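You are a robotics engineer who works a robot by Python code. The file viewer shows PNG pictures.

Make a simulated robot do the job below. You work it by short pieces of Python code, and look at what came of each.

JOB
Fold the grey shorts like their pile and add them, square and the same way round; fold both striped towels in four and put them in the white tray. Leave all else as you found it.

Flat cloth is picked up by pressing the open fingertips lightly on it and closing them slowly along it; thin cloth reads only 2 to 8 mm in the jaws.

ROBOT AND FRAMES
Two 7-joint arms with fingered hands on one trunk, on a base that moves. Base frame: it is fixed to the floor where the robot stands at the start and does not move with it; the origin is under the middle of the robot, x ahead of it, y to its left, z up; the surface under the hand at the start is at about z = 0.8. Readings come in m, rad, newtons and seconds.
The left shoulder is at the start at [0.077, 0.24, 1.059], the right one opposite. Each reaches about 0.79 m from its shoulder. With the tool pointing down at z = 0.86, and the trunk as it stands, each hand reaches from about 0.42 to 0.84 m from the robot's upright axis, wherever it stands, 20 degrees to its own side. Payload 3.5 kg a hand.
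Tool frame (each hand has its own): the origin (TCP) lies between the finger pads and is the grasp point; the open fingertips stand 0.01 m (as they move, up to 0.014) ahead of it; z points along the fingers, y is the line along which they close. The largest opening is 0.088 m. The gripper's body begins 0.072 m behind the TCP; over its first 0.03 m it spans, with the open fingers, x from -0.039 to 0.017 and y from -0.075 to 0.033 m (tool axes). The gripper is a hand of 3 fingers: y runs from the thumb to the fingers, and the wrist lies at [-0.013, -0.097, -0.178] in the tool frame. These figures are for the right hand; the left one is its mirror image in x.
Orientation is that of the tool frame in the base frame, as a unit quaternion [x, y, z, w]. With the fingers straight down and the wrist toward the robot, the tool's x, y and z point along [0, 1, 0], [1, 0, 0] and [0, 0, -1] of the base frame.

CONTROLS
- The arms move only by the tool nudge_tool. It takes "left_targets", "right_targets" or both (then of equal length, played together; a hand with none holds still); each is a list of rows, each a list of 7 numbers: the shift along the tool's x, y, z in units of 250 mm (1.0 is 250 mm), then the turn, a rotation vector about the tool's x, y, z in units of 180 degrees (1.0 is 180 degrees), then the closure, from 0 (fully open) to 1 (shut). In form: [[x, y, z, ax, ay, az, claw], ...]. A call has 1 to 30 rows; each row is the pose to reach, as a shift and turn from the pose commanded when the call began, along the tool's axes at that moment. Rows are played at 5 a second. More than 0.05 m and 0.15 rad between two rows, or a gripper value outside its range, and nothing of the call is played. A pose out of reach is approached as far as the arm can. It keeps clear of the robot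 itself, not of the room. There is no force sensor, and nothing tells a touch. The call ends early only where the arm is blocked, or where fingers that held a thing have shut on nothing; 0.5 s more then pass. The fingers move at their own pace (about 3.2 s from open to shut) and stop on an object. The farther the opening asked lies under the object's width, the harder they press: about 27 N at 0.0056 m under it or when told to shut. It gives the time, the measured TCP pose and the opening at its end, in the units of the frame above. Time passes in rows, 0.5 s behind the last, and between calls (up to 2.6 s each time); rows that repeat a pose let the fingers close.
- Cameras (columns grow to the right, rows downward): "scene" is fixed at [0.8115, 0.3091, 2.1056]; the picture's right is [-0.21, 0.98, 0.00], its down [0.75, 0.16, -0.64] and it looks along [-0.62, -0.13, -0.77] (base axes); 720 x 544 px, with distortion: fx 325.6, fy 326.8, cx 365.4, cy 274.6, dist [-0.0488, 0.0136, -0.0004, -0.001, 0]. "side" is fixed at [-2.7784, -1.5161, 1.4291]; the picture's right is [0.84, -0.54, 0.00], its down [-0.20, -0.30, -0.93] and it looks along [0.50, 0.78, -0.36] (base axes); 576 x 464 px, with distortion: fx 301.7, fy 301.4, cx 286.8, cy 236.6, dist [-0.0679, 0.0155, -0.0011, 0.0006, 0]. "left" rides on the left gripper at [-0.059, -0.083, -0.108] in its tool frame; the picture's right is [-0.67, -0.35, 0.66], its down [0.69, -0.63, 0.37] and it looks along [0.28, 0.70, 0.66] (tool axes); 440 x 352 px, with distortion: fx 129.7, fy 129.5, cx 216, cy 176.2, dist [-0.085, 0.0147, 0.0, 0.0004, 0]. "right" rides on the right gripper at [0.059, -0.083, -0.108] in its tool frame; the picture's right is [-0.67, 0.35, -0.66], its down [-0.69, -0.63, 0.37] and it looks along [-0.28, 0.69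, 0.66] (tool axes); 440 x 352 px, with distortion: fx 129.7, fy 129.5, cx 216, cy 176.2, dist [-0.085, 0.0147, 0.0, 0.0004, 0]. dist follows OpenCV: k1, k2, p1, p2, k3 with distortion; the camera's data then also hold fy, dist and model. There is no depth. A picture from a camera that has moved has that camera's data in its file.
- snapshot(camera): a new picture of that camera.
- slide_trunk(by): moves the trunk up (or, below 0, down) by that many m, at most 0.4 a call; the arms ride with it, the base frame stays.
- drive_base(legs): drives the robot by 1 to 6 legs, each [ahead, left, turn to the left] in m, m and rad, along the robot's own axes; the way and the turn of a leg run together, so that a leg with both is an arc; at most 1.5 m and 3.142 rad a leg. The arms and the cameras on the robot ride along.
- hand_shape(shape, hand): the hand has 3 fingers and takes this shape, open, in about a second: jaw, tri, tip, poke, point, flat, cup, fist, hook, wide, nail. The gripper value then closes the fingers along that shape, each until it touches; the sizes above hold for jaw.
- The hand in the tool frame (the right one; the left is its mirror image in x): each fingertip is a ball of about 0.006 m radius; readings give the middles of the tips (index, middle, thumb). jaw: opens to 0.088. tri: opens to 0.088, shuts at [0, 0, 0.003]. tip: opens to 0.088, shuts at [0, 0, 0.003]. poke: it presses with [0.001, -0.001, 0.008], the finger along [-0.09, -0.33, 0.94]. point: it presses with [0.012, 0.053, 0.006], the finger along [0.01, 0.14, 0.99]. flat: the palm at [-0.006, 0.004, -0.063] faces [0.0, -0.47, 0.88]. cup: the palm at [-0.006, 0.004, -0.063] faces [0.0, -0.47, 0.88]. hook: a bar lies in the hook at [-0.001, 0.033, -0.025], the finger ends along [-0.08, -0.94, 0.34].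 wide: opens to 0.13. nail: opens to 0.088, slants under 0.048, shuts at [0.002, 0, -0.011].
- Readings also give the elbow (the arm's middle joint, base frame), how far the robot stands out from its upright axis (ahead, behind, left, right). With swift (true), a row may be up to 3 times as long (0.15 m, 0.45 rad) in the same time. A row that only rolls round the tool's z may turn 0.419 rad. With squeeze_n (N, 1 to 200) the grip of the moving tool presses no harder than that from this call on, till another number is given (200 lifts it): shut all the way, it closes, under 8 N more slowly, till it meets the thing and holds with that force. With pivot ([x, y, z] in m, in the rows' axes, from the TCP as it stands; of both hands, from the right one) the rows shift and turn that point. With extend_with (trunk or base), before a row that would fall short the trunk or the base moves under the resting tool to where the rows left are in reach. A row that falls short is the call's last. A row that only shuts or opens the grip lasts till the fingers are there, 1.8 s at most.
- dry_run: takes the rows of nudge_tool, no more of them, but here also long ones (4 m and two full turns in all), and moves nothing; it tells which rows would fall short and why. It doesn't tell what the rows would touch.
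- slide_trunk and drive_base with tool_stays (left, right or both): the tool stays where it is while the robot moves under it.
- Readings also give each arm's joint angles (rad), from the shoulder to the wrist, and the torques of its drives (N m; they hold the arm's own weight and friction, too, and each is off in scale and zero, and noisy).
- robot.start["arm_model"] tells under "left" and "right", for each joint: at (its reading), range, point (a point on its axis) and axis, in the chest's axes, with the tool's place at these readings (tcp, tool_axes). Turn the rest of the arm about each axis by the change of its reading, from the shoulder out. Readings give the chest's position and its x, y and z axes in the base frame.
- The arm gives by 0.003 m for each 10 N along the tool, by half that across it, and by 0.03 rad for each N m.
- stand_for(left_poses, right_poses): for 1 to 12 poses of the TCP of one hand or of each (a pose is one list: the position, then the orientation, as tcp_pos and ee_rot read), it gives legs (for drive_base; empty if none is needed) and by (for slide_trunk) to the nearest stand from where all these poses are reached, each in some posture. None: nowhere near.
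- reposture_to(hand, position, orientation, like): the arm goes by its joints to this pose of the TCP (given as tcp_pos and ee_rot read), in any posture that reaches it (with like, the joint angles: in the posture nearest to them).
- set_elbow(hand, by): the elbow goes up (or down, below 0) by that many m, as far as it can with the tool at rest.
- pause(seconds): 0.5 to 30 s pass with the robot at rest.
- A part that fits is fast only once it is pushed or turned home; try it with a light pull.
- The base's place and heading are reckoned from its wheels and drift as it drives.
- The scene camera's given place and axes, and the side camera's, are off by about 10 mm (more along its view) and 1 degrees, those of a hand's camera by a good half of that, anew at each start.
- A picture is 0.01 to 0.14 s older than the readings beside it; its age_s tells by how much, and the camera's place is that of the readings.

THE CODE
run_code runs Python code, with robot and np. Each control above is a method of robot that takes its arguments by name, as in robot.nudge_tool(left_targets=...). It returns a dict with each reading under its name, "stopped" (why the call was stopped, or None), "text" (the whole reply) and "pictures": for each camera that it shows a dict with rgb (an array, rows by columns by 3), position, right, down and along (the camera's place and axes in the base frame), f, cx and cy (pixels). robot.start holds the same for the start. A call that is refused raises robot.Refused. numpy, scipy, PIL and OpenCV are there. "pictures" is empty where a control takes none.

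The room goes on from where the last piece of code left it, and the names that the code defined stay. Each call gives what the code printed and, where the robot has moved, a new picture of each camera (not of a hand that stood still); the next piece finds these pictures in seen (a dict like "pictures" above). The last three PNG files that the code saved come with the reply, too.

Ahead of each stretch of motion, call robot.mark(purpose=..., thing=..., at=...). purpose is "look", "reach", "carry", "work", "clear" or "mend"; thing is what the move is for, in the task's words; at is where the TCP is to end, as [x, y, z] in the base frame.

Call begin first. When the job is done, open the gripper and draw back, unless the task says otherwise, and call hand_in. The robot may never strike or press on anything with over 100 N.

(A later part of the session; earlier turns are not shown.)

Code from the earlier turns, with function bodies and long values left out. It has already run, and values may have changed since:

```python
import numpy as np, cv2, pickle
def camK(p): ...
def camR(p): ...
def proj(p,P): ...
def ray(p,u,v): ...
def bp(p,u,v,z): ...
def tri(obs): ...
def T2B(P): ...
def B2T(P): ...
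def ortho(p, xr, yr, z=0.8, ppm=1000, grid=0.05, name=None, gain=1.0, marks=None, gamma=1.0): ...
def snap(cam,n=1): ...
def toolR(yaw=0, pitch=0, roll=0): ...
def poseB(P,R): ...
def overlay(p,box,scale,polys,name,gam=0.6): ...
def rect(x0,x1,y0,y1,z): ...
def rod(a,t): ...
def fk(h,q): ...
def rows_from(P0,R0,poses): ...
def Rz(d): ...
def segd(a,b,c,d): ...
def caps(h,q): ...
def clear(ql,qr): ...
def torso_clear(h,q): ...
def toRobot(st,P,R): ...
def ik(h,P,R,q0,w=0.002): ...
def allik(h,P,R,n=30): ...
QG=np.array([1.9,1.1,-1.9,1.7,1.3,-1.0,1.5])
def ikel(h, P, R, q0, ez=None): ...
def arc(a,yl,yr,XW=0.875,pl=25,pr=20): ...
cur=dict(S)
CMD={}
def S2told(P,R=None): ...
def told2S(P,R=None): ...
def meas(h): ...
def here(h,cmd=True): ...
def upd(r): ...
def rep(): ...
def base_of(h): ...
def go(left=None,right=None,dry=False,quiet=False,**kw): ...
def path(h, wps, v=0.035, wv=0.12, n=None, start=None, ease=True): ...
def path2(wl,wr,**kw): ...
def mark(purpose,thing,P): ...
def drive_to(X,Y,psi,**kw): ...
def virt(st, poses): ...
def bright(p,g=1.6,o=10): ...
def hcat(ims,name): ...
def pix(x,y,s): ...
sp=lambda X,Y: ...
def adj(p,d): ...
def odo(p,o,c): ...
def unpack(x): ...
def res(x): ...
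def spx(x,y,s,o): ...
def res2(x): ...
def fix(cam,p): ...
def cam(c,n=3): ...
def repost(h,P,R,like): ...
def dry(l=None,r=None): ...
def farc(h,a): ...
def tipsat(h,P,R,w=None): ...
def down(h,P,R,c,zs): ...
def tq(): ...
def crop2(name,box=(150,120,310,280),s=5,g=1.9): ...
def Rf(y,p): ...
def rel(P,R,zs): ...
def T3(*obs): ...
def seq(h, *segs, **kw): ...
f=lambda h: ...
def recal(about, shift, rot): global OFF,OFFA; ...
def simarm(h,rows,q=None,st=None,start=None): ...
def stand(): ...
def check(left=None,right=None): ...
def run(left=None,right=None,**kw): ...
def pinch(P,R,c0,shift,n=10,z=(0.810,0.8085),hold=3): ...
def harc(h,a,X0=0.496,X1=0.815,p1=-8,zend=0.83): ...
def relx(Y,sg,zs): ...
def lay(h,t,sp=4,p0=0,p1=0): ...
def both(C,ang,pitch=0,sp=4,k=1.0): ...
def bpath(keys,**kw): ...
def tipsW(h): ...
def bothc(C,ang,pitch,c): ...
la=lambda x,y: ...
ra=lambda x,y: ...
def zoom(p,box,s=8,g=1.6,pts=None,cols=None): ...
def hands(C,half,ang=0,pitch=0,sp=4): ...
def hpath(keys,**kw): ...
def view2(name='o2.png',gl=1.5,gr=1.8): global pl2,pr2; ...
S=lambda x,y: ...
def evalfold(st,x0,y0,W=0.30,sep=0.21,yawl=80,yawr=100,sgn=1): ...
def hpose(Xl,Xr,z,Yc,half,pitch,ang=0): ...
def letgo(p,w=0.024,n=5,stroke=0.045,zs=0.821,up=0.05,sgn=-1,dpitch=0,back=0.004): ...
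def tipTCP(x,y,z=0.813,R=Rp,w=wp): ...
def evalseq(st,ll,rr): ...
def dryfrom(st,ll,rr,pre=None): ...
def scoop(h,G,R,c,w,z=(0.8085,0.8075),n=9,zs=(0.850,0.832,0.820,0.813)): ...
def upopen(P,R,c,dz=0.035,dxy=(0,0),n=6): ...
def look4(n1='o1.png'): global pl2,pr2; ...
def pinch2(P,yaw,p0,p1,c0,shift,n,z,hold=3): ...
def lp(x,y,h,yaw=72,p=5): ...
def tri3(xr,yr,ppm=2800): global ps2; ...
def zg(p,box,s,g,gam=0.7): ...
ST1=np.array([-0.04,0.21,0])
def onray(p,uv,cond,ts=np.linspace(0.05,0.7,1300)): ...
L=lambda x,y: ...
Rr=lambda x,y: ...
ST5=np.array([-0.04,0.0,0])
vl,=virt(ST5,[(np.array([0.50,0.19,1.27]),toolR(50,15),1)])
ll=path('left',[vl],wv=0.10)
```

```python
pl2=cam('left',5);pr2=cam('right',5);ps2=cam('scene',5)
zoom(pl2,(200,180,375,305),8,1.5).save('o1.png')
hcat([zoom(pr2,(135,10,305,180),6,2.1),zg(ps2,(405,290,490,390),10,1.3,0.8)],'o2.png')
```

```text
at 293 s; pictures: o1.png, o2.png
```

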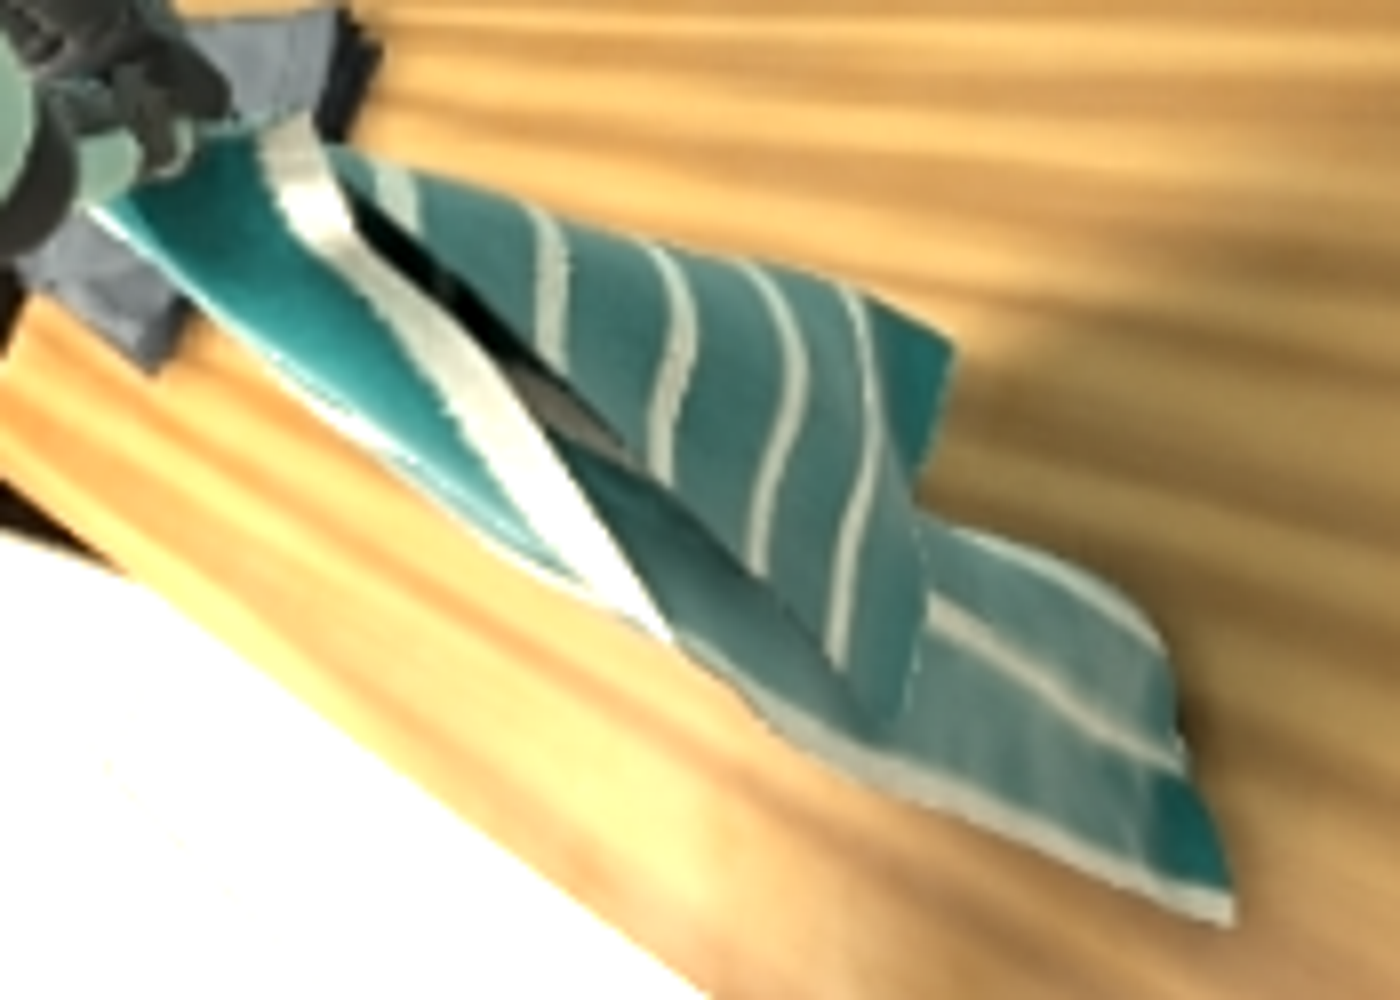

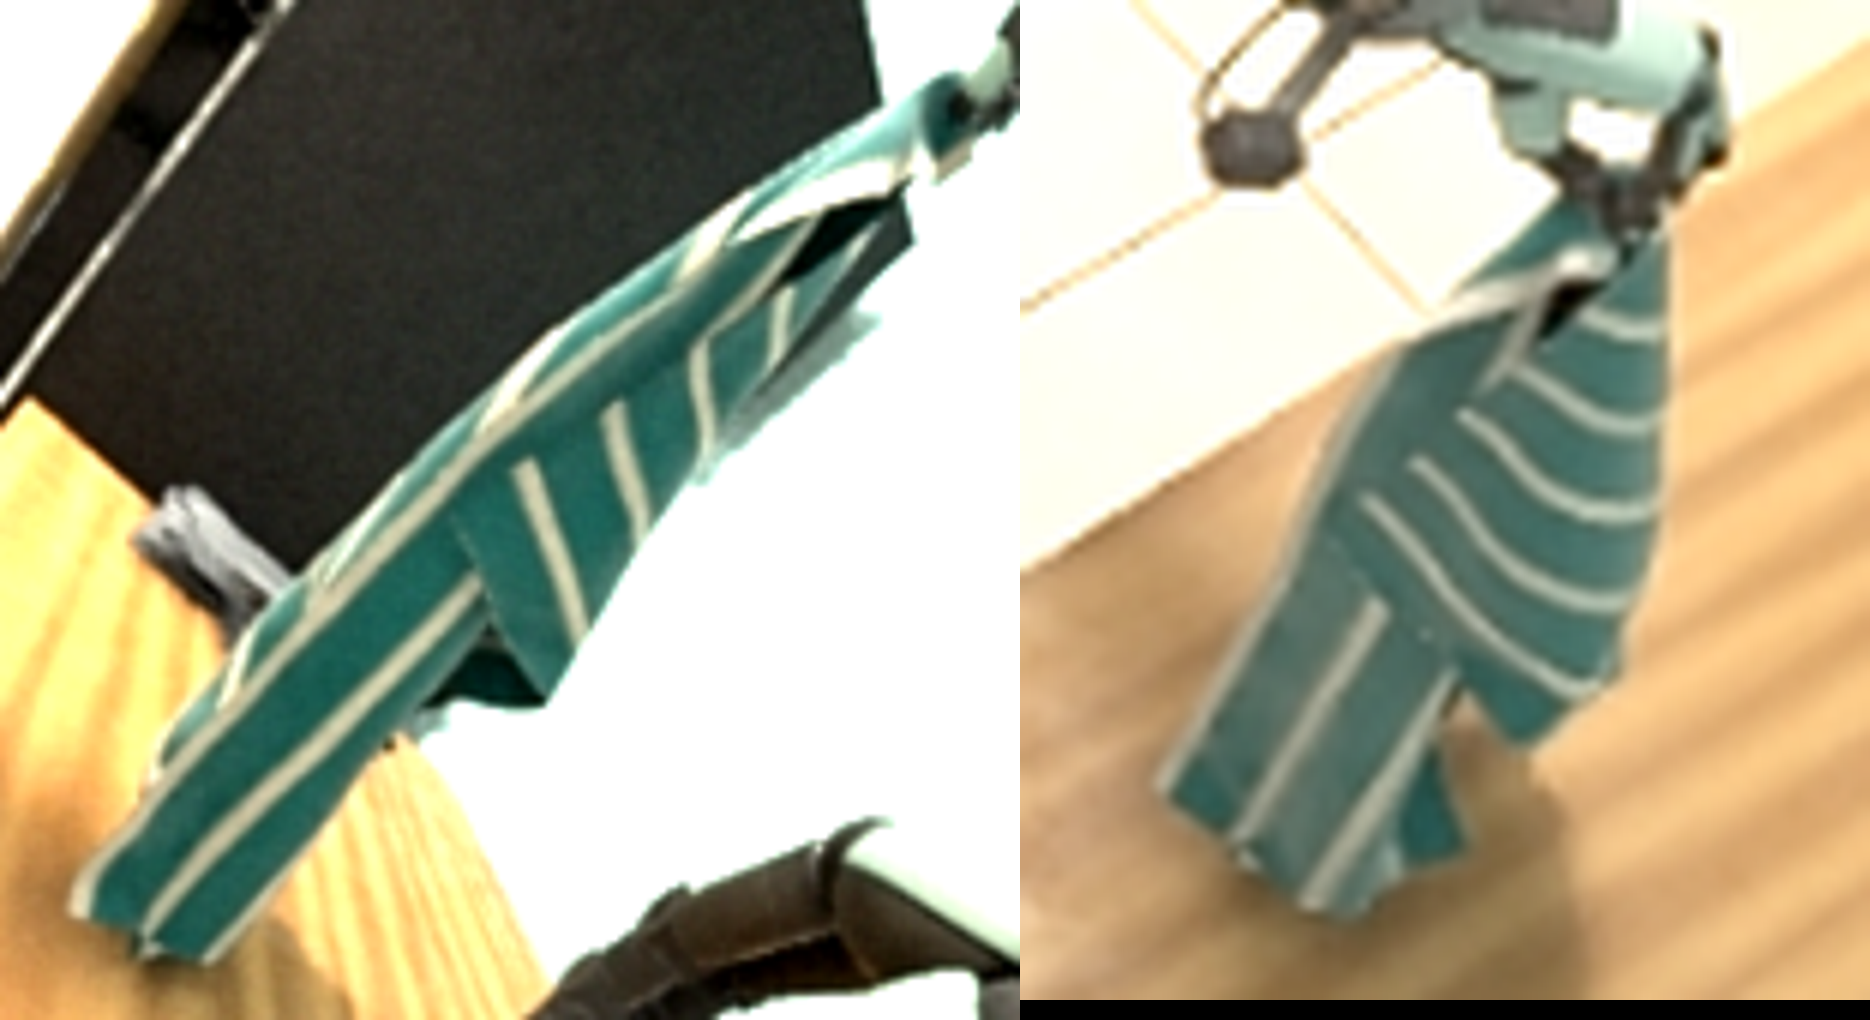

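```python
L=lambda x,y:(pl2,spx(x,y,8,np.array([200,180])));Rr=lambda x,y:(pr2,spx(x,y,6,np.array([135,10])));S=lambda x,y:(ps2,spx(x-1020,y,10,np.array([405,290])))
print('grip',here('left')[0])
for nm,o_ in (('corner',(L(880,745),Rr(450,515))),('s7 end',(L(836,668),Rr(522,462))),('s6 end',(L(757,575),Rr(612,402))),('s5 end',(L(660,483),Rr(700,345))),('s4 end',(L(553,368),Rr(788,288))),('flute tip',(L(957,350),Rr(547,700))),('C2',(L(1233,925),Rr(78,915))),('s1 bottom',(L(1180,765),Rr(143,935))),
    ('s7 end+scene',(L(836,668),Rr(522,462),S(1365,497))),('flute+scene',(L(957,350),Rr(547,700),S(1528,745))),('C2+scene',(L(1233,925),Rr(78,915),S(1160,788)))):
    print(nm,*T3(*o_))
# white border and first stripe of the layer behind: match by nearest rays
def curve(Ls,Rs,n=60):
    from scipy.interpolate import interp1d
    f=interp1d(np.linspace(0,1,len(Rs)),np.array(Rs,float),axis=0)
    for a in Ls:
        best=min((T3(L(*a),Rr(*f(t))) for t in np.linspace(0,1,n)),key=lambda r:np.abs(r[1]).sum());print('  ',best[0],np.round(np.abs(best[1]).sum(),1))
print('border');curve([(700,660),(780,720),(860,765),(960,805),(1100,865)],[(700,270),(600,350),(480,455),(380,555),(280,660),(180,770),(95,880)])
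print('s1');curve([(945,615),(1030,670),(1120,735)],[(480,580),(400,670),(320,745),(230,825),(150,920)])
```

```text
grip [0.50045213 0.19213394 1.2688    ]
corner [0.461  0.1667 1.0332] [array([ 0.9, -1.1]), array([-0.7, -1.1])]
s7 end [0.4704 0.1696 1.0649] [array([-0.1,  0.1]), array([0.1, 0.1])]
s6 end [0.4808 0.1745 1.104 ] [array([-0.3,  0.4]), array([0.2, 0.4])]
s5 end [0.4895 0.1792 1.1426] [array([ 0., -0.]), array([-0., -0.])]
s4 end [0.4987 0.1832 1.1816] [array([-0.,  0.]), array([0., 0.])]
flute tip [0.558  0.173  1.0153] [array([-0.4,  0.4]), array([0.3, 0.3])]
C2 [0.4479 0.1301 0.8222] [array([ 0.4, -0.4]), array([-0.5, -0.4])]
s1 bottom [0.484  0.146  0.8157] [array([-0.2,  0.2]), array([0.2, 0.2])]
s7 end+scene [0.4716 0.1719 1.0651] [array([-1.4, -1.2]), array([0.1, 0.2]), array([-0.7,  0. ])]
flute+scene [0.5617 0.1784 1.0147] [array([-2.8, -1.7]), array([0.2, 0.5]), array([-1.6,  0.1])]
C2+scene [0.4504 0.1344 0.8192] [array([-1.9, -2.8]), array([-0.1, -0.3]), array([-1.3, -0.2])]
border
   [0.4634 0.1626 1.1468] 0.0
   [0.4591 0.1554 1.128 ] 0.0
   [0.4552 0.1573 1.078 ] 0.0
   [0.4524 0.1583 1.0021] 0.0
   [0.4486 0.1498 0.8938] 0.1
s1
   [0.4933 0.1696 0.9974] 0.0
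   [0.4942 0.1809 0.8532] 0.0
   [0.4857 0.1585 0.8347] 0.0
at 293 s; pictures: none, as the robot has not moved
```

```python
ll=path('left',[(np.array([0.51,0.26,1.215]),toolR(50,14),1),(np.array([0.535,0.40,1.06]),toolR(48,10),1),(np.array([0.56,0.535,0.895]),toolR(42,6),1)],v=0.032)
rr=path('right',[(np.array([0.45,0.04,0.94]),toolR(50,12),0.45)],n=len(ll))
mark('carry','teal striped towel',ll[-1][0])
if run(ll,rr):
    ps2=cam('scene',5);view2(gl=1.6,gr=1.9)
    ortho(bright(ps2,1.4),(0.36,0.70),(0.03,0.62),z=0.812,ppm=2200,grid=0.02,name='o1.png')
```

```text
every row is in reach | left n19 elbow z>=1.14 Y 0.32..0.50 j4<=1.82 err 0.000 | right n19 elbow z>=1.16 Y -0.46..-0.34 j4<=2.20 err 0.000
t 297.8 stopped None stand [-0.039  0.002  0.114] chest z 1.0647
left [0.56   0.5373 0.8947] w 0.0 cmd-meas [-0.  -2.3  0.3] rot 0.005 yaw 42 z [ 0.08  0.07 -0.99] q [ 1.71  1.62 -1.68  1.55  1.38 -1.12  1.62] elbow [0.19 0.5  1.14]
right [0.4498 0.0411 0.9405] w 0.0472 cmd-meas [ 0.2 -1.1 -0.5] rot 0.006 yaw 50 z [ 0.14  0.16 -0.98] q [ 2.03  0.93 -1.6   2.09  1.21 -0.82  1.34] elbow [ 0.33 -0.34  1.17]
at 298 s; pictures: scene, right, left, side, o2.png, o1.png
```

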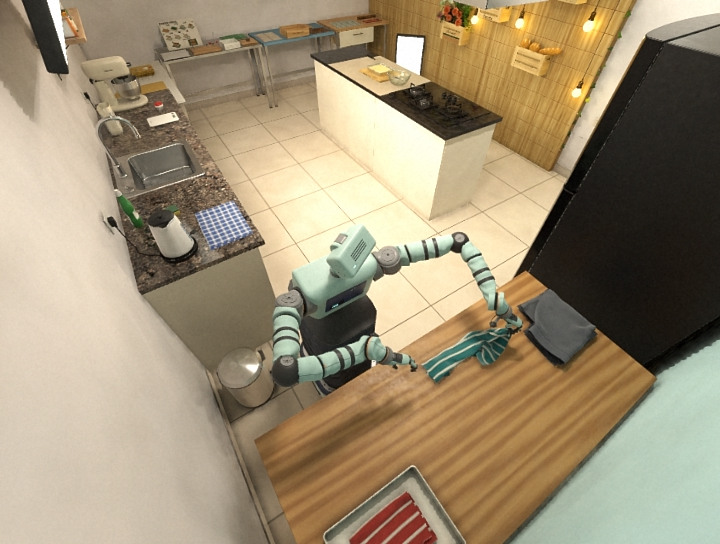

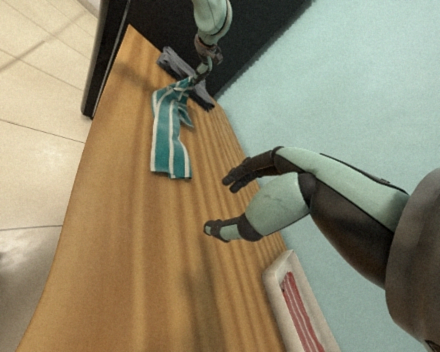

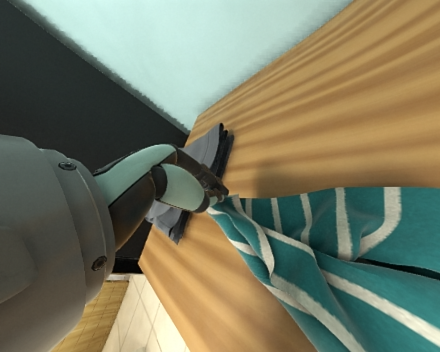

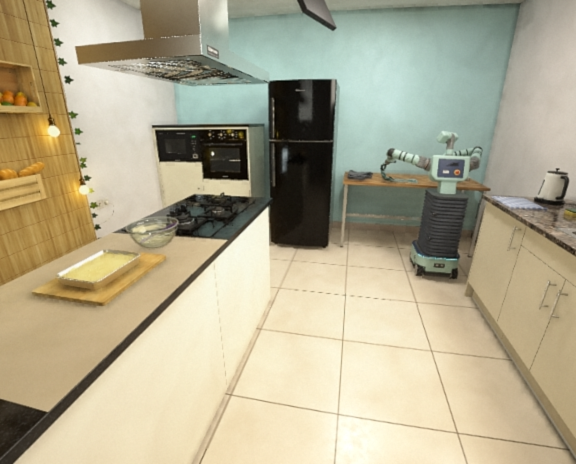

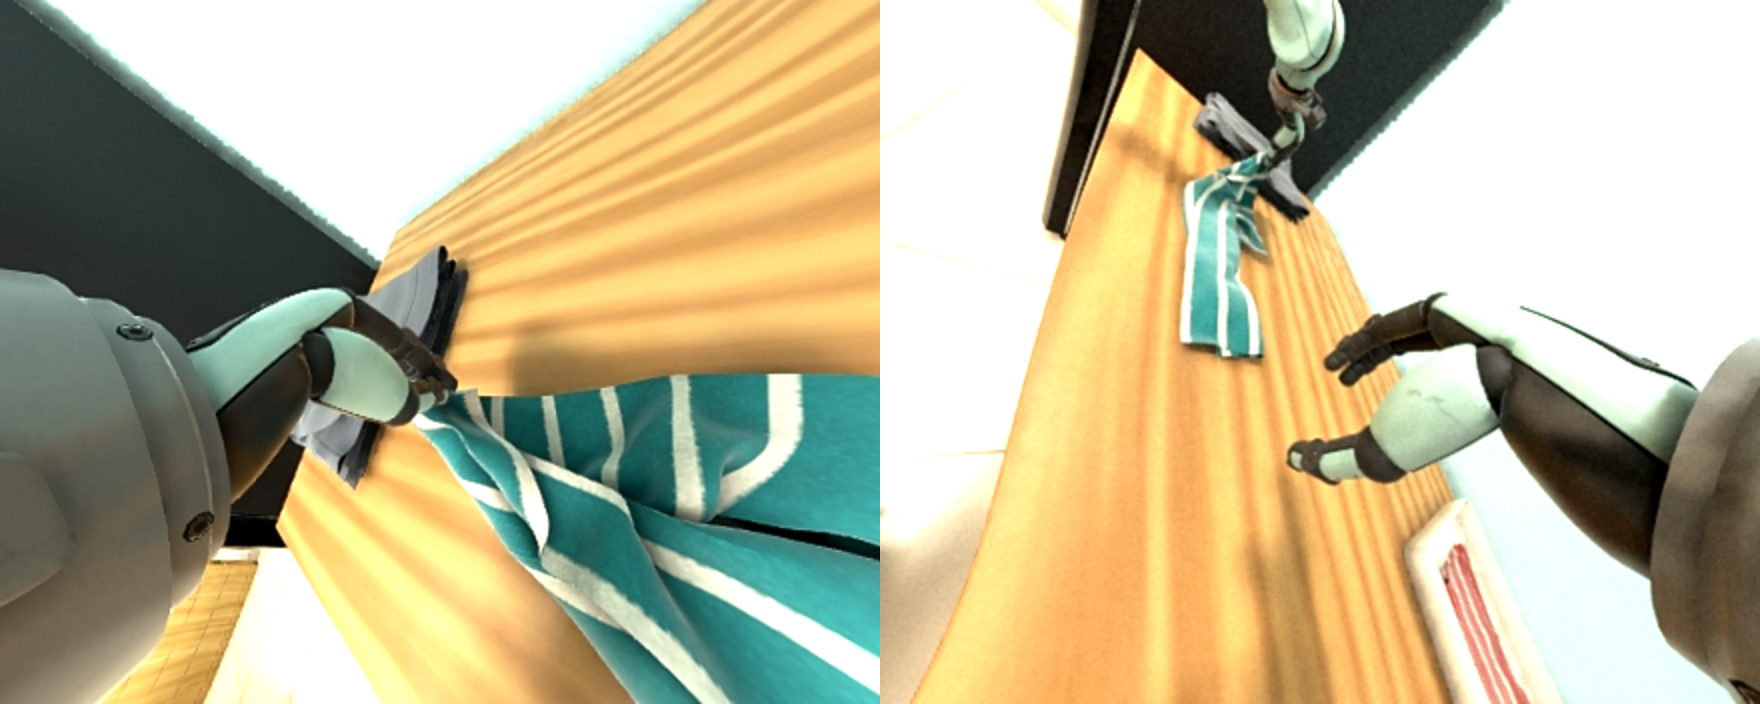

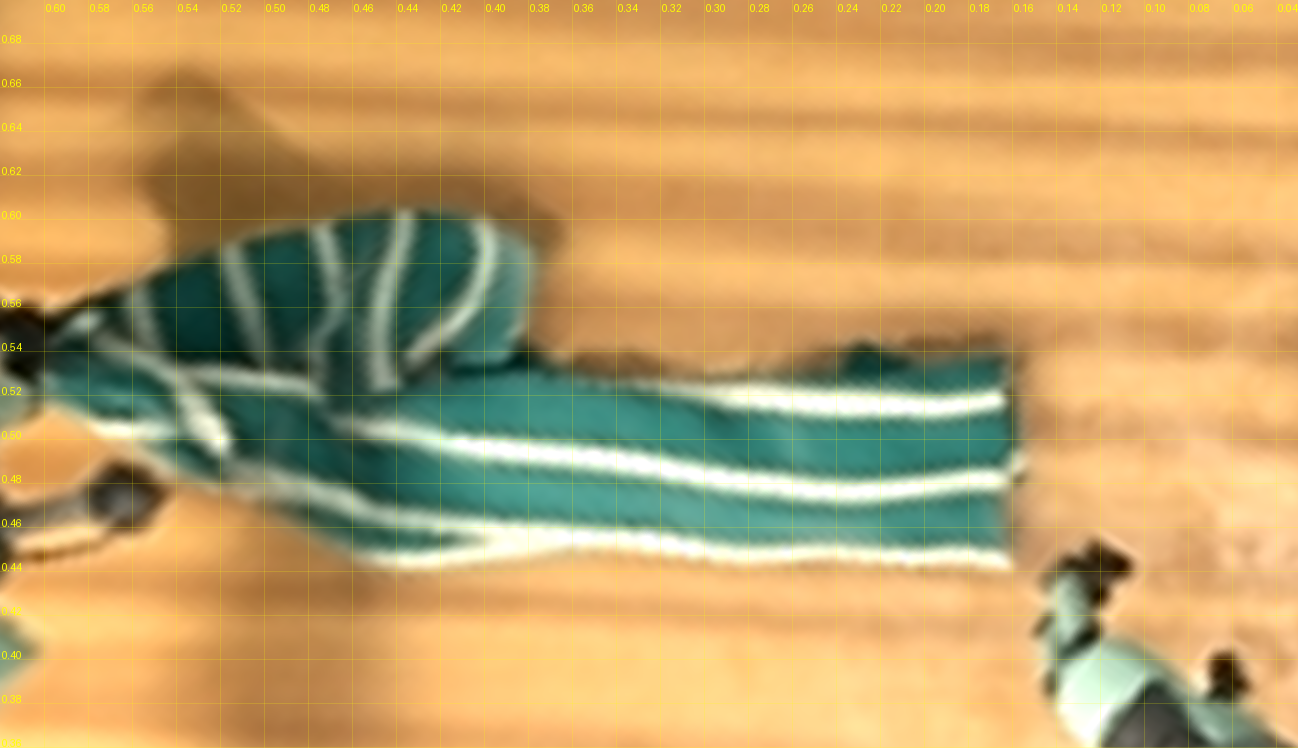

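```python
pl2=cam('left',6);pr2=cam('right',8);ps2=cam('scene',8)
zoom(pl2,(260,175,440,310),8,1.8).save('o1.png')
hcat([zoom(pr2,(140,65,205,145),12,1.5),zg(ps2,(460,320,520,375),16,1.4,0.8)],'o2.png')
```

```text
at 298 s; pictures: o1.png, o2.png
```

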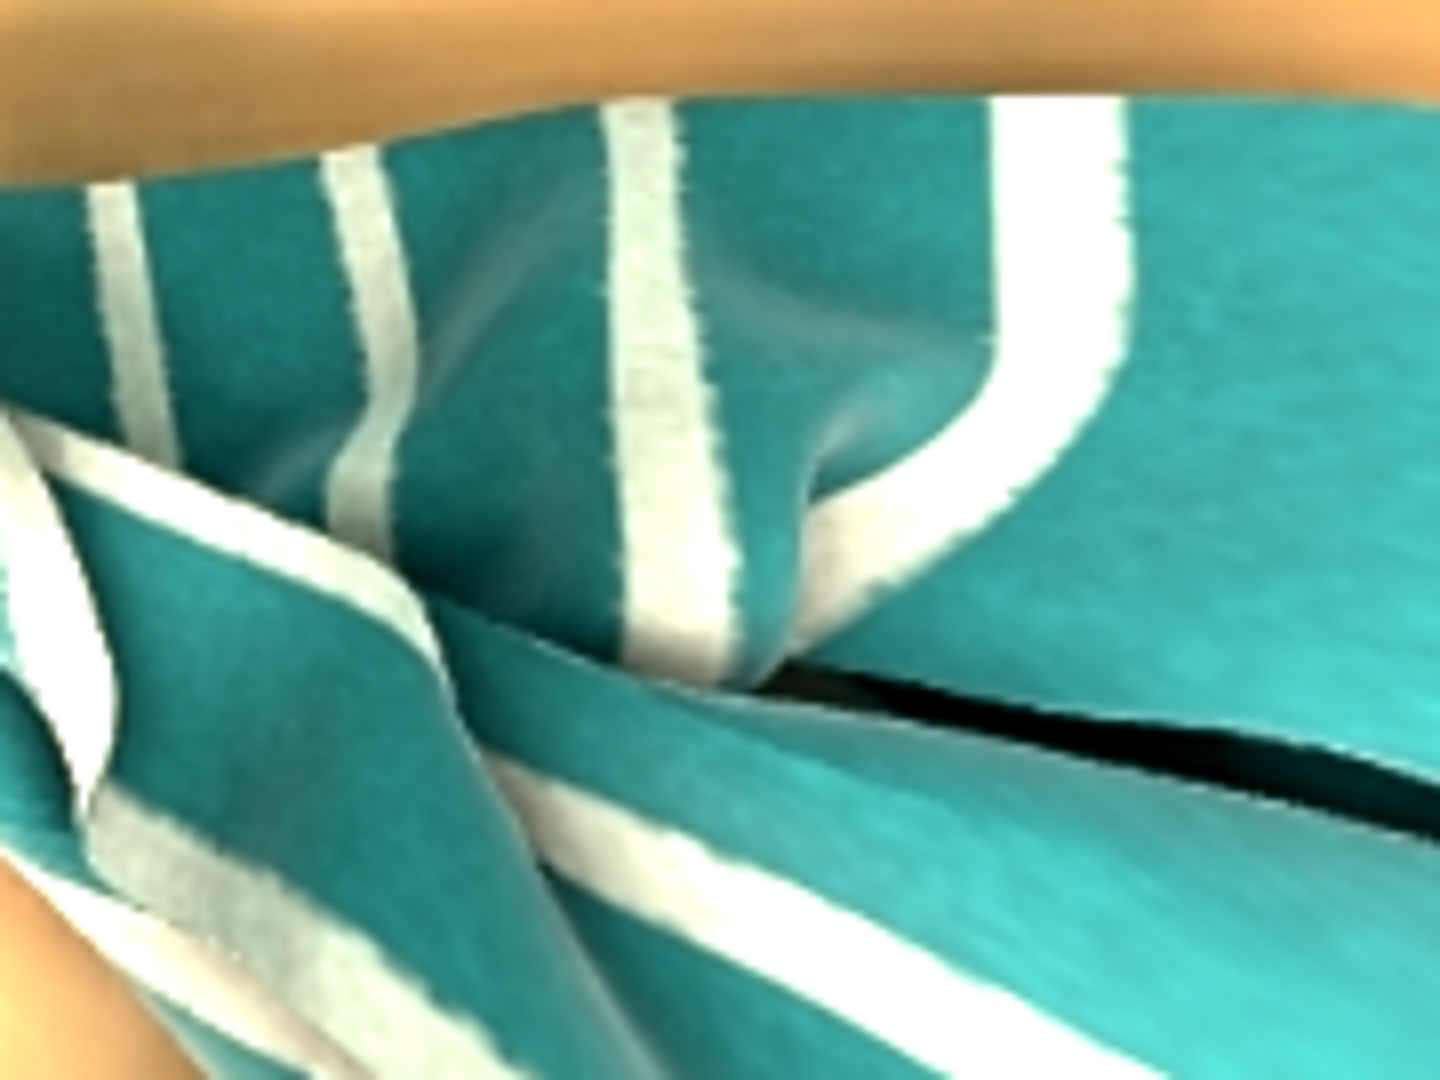

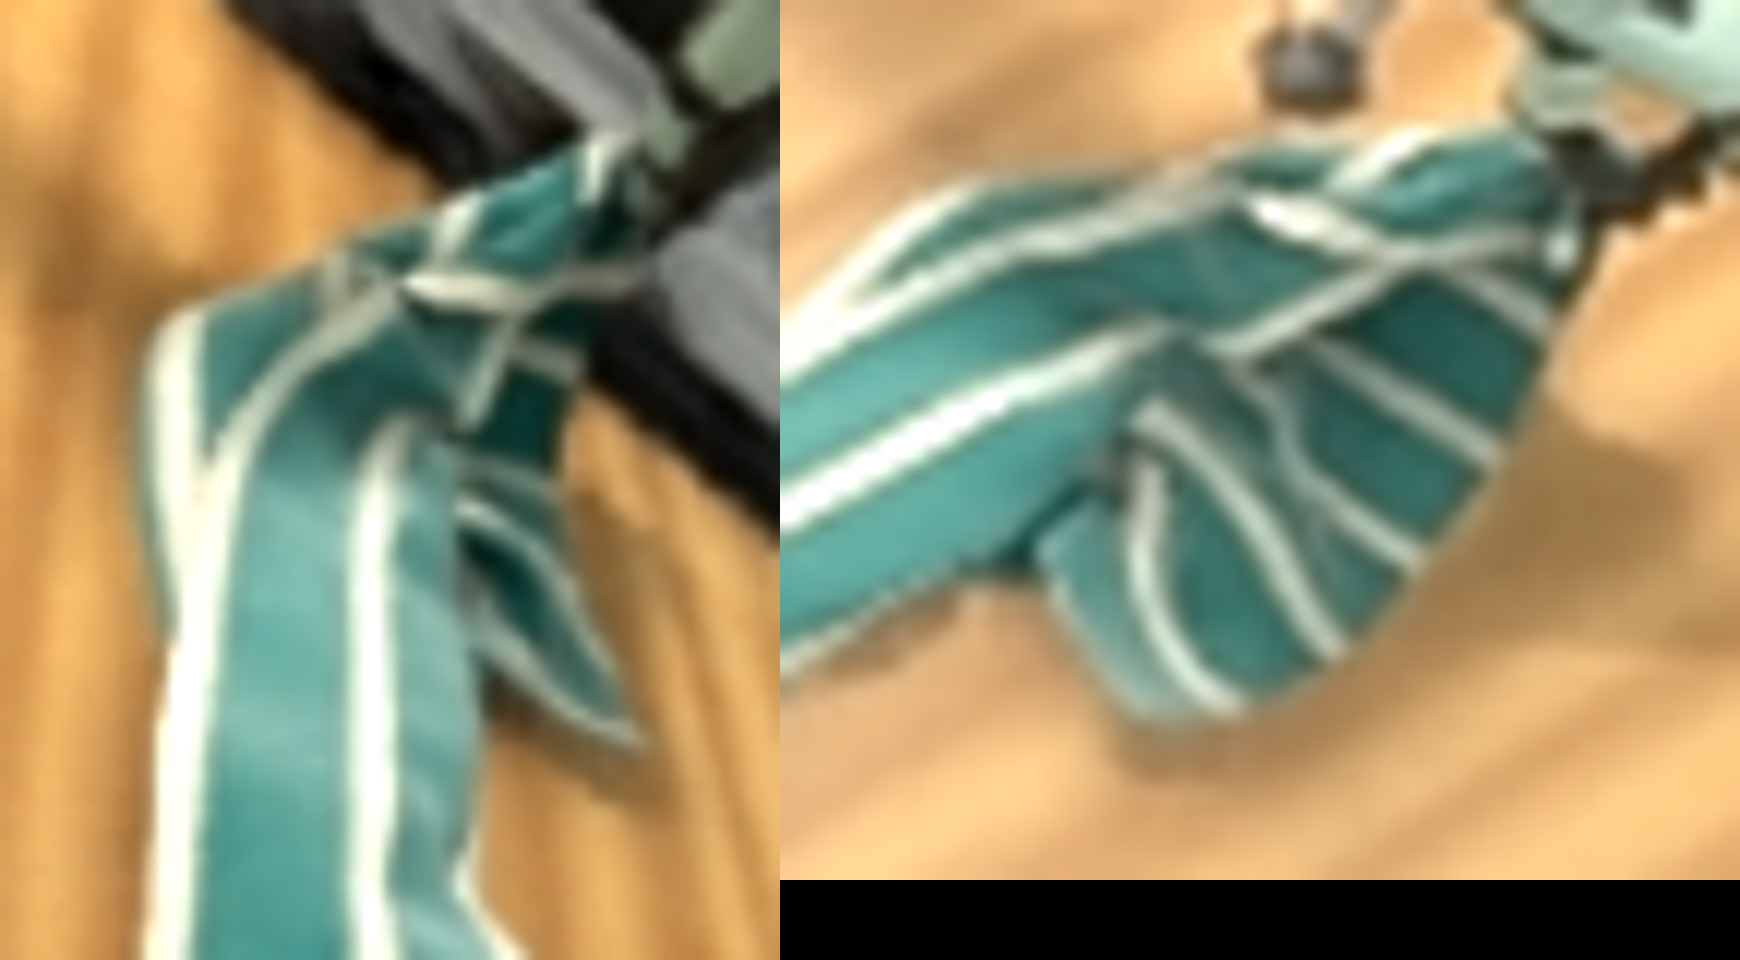

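```python
mark('reach','teal striped towel (second corner)',[0.45,0.27,0.94])
drive_to(-0.04,0.24,0,tool_stays='left');CMD.clear()
print(cur['left_fingertips'])
ps2=cam('scene',3);view2(gl=1.6,gr=1.7)
```

```text
t 303.1 stopped None stand [-0.04   0.249 -0.036] chest z 1.0652
left [0.5601 0.5456 0.8951] w 0.0 cmd-meas [ -0.1 -10.6  -0.1] rot 0.005 yaw 42 z [ 0.08  0.07 -0.99] q [ 1.86  1.26 -1.67  1.87  1.51 -1.7   2.38] elbow [0.28 0.68 1.14]
right [0.4493 0.2868 0.9406] w 0.0472 cmd-meas [-1.5  0.7 -0.6] rot 0.010 yaw 50 z [ 0.14  0.16 -0.98] q [ 2.03  0.93 -1.6   2.09  1.2  -0.83  1.34] elbow [ 0.33 -0.1   1.17]
[[-0.0054, 0.0032, 0.0029], [0.0062, 0.0058, 0.0029], [0.0009, 0.0018, 0.0005]]
at 303 s; pictures: scene, right, left, side, o2.png
```

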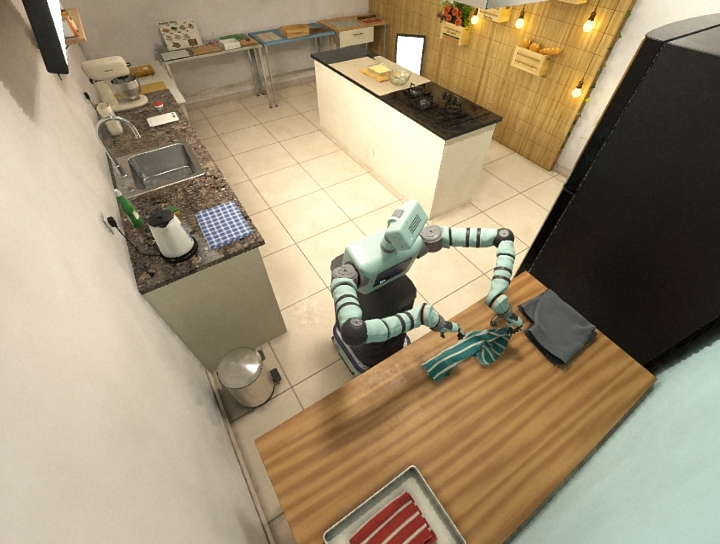

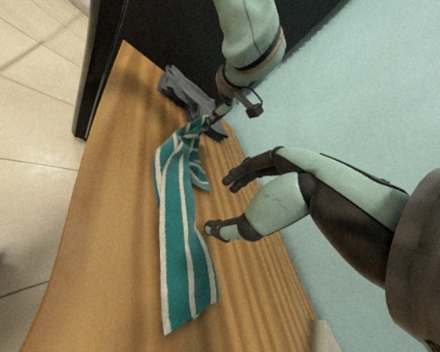

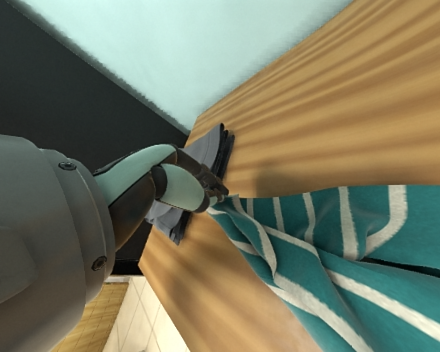

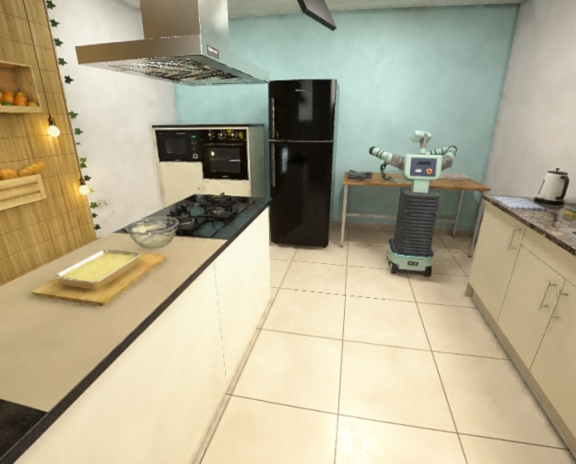

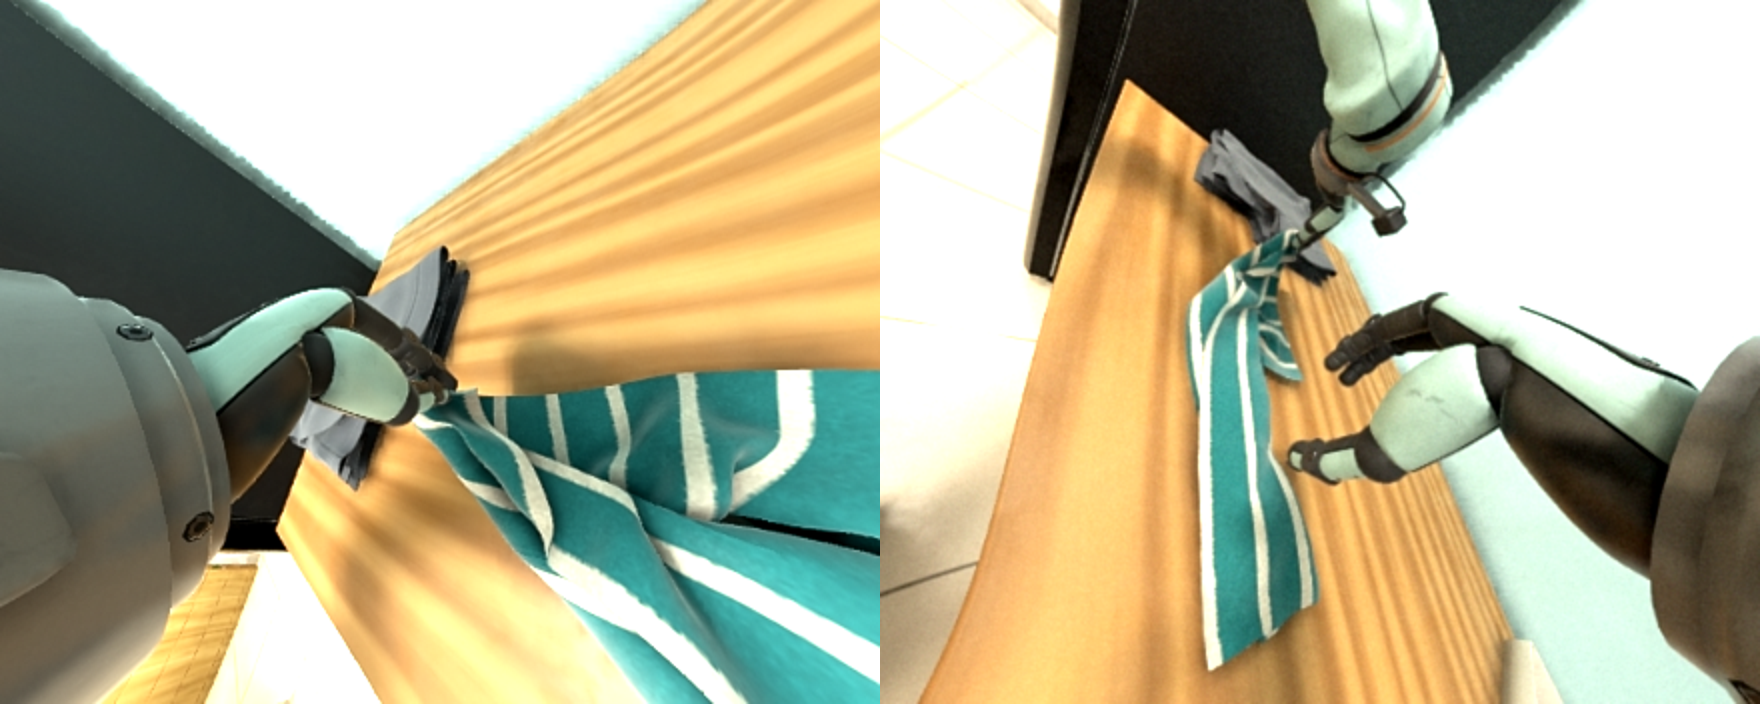

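```python
view2()
ps2=cam('scene',4)
ortho(bright(ps2,1.3),(0.33,0.75),(0.05,0.7),z=0.805,ppm=1800,grid=0.05,name='o1.png')
rep()
```

```text
t 303.1 stopped None stand [-0.04   0.249 -0.036] chest z 1.0652
left [0.5601 0.5456 0.8951] w 0.0  yaw 42 z [ 0.08  0.07 -0.99] q [ 1.86  1.26 -1.67  1.87  1.51 -1.7   2.38] elbow [0.28 0.68 1.14]
right [0.4493 0.2868 0.9406] w 0.0472  yaw 50 z [ 0.14  0.16 -0.98] q [ 2.03  0.93 -1.6   2.09  1.2  -0.83  1.34] elbow [ 0.33 -0.1   1.17]
at 303 s; pictures: o2.png, o1.png
```

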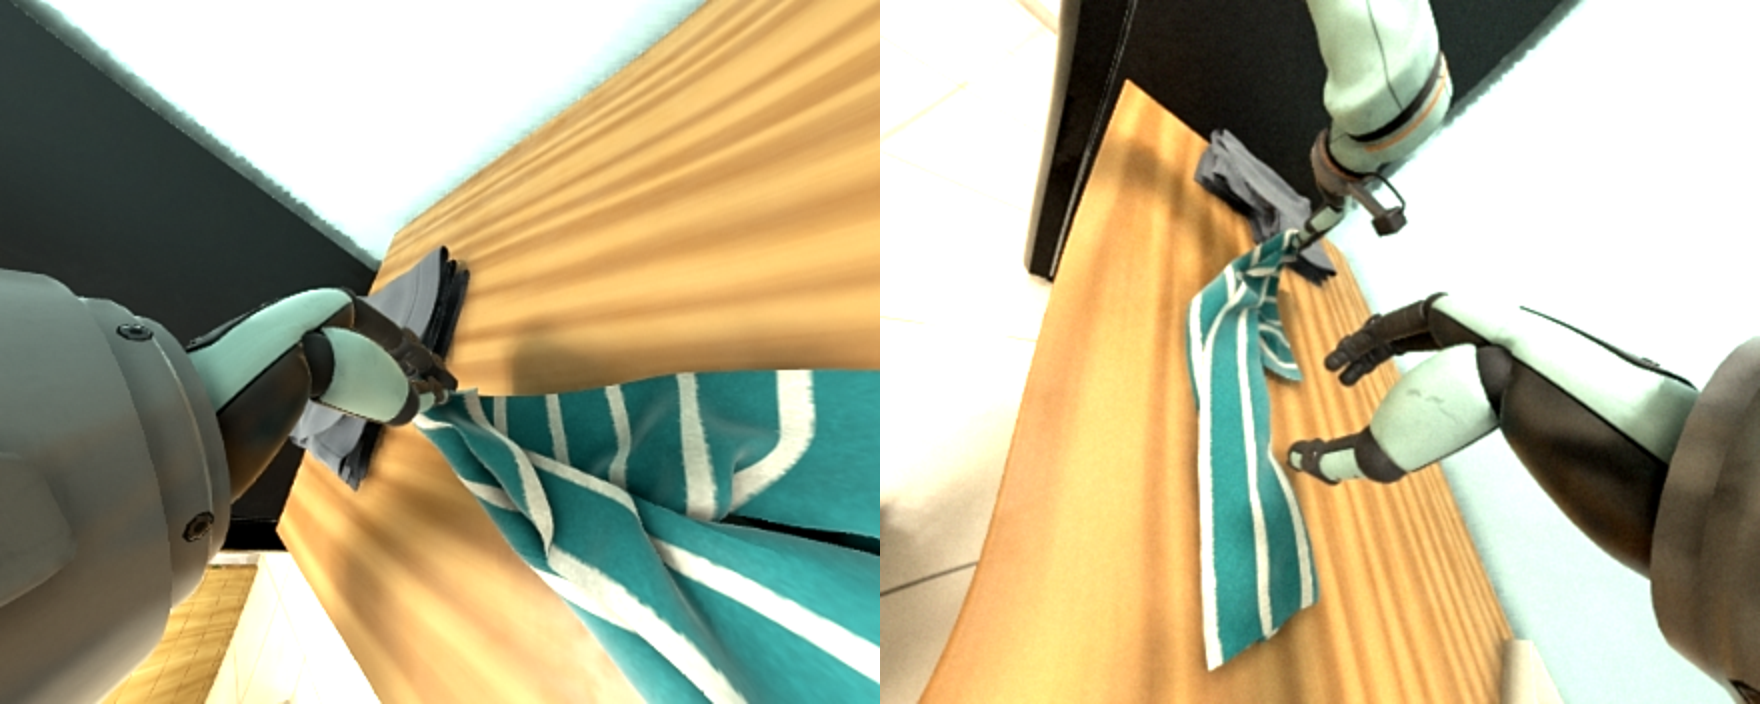

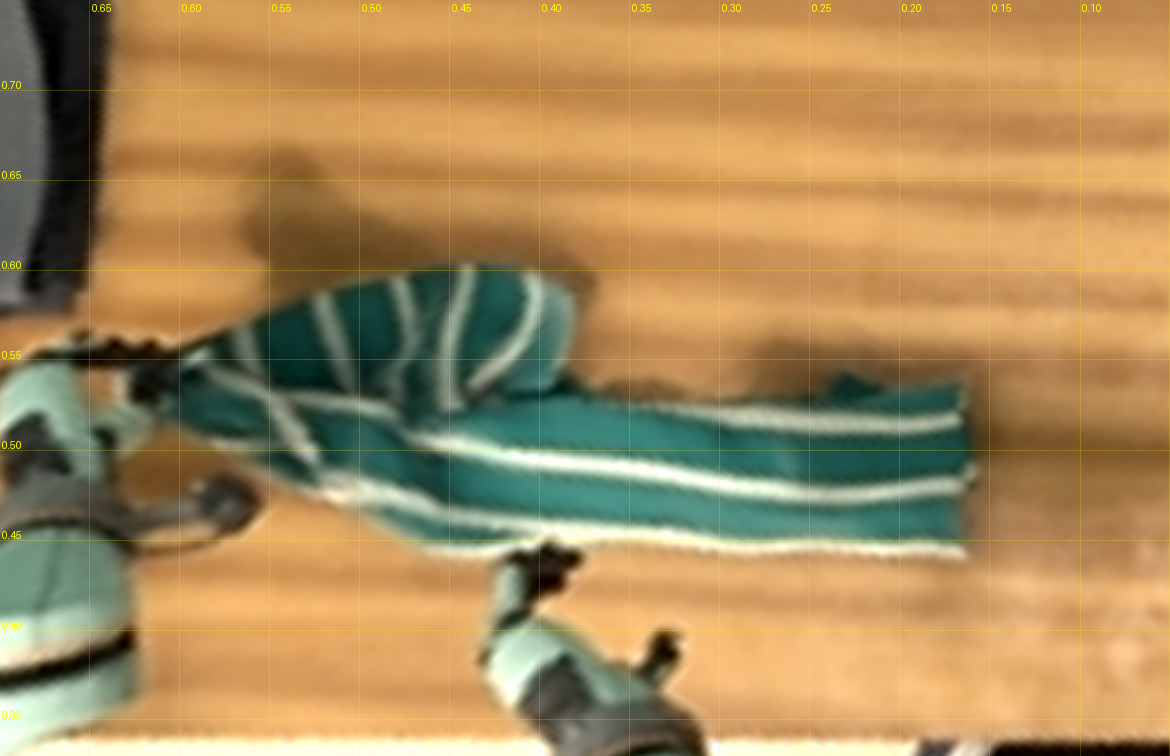

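```python
hcat([zg(pr2,(150,100,240,210),9,1.7,0.8),zg(pl2,(300,170,440,320),7,1.5,0.7)],'o1.png')
sd=cam('side',4)
uv=proj(ps2,T2B(np.array([0.55,0.42,0.81])));print(uv)
u,v=uv.astype(int)
uv2=proj(sd,T2B(np.array([0.55,0.42,0.81])));print(uv2)
hcat([zg(ps2,(u-45,v-35,u+45,v+35),12,1.4,0.7)],'o2.png')
print(cur['left_fingertips'],cur['right_fingertips'])
```

```text
[482.57275638 352.80540274]
[394.2825316  178.91815559]
[[-0.0054, 0.0032, 0.0029], [0.0062, 0.0058, 0.0029], [0.0009, 0.0018, 0.0005]] [[0.0053, 0.0299, 0.0033], [-0.0091, 0.0295, 0.0027], [0.0006, -0.03, 0.0023]]
at 303 s; pictures: o1.png, o2.png
```

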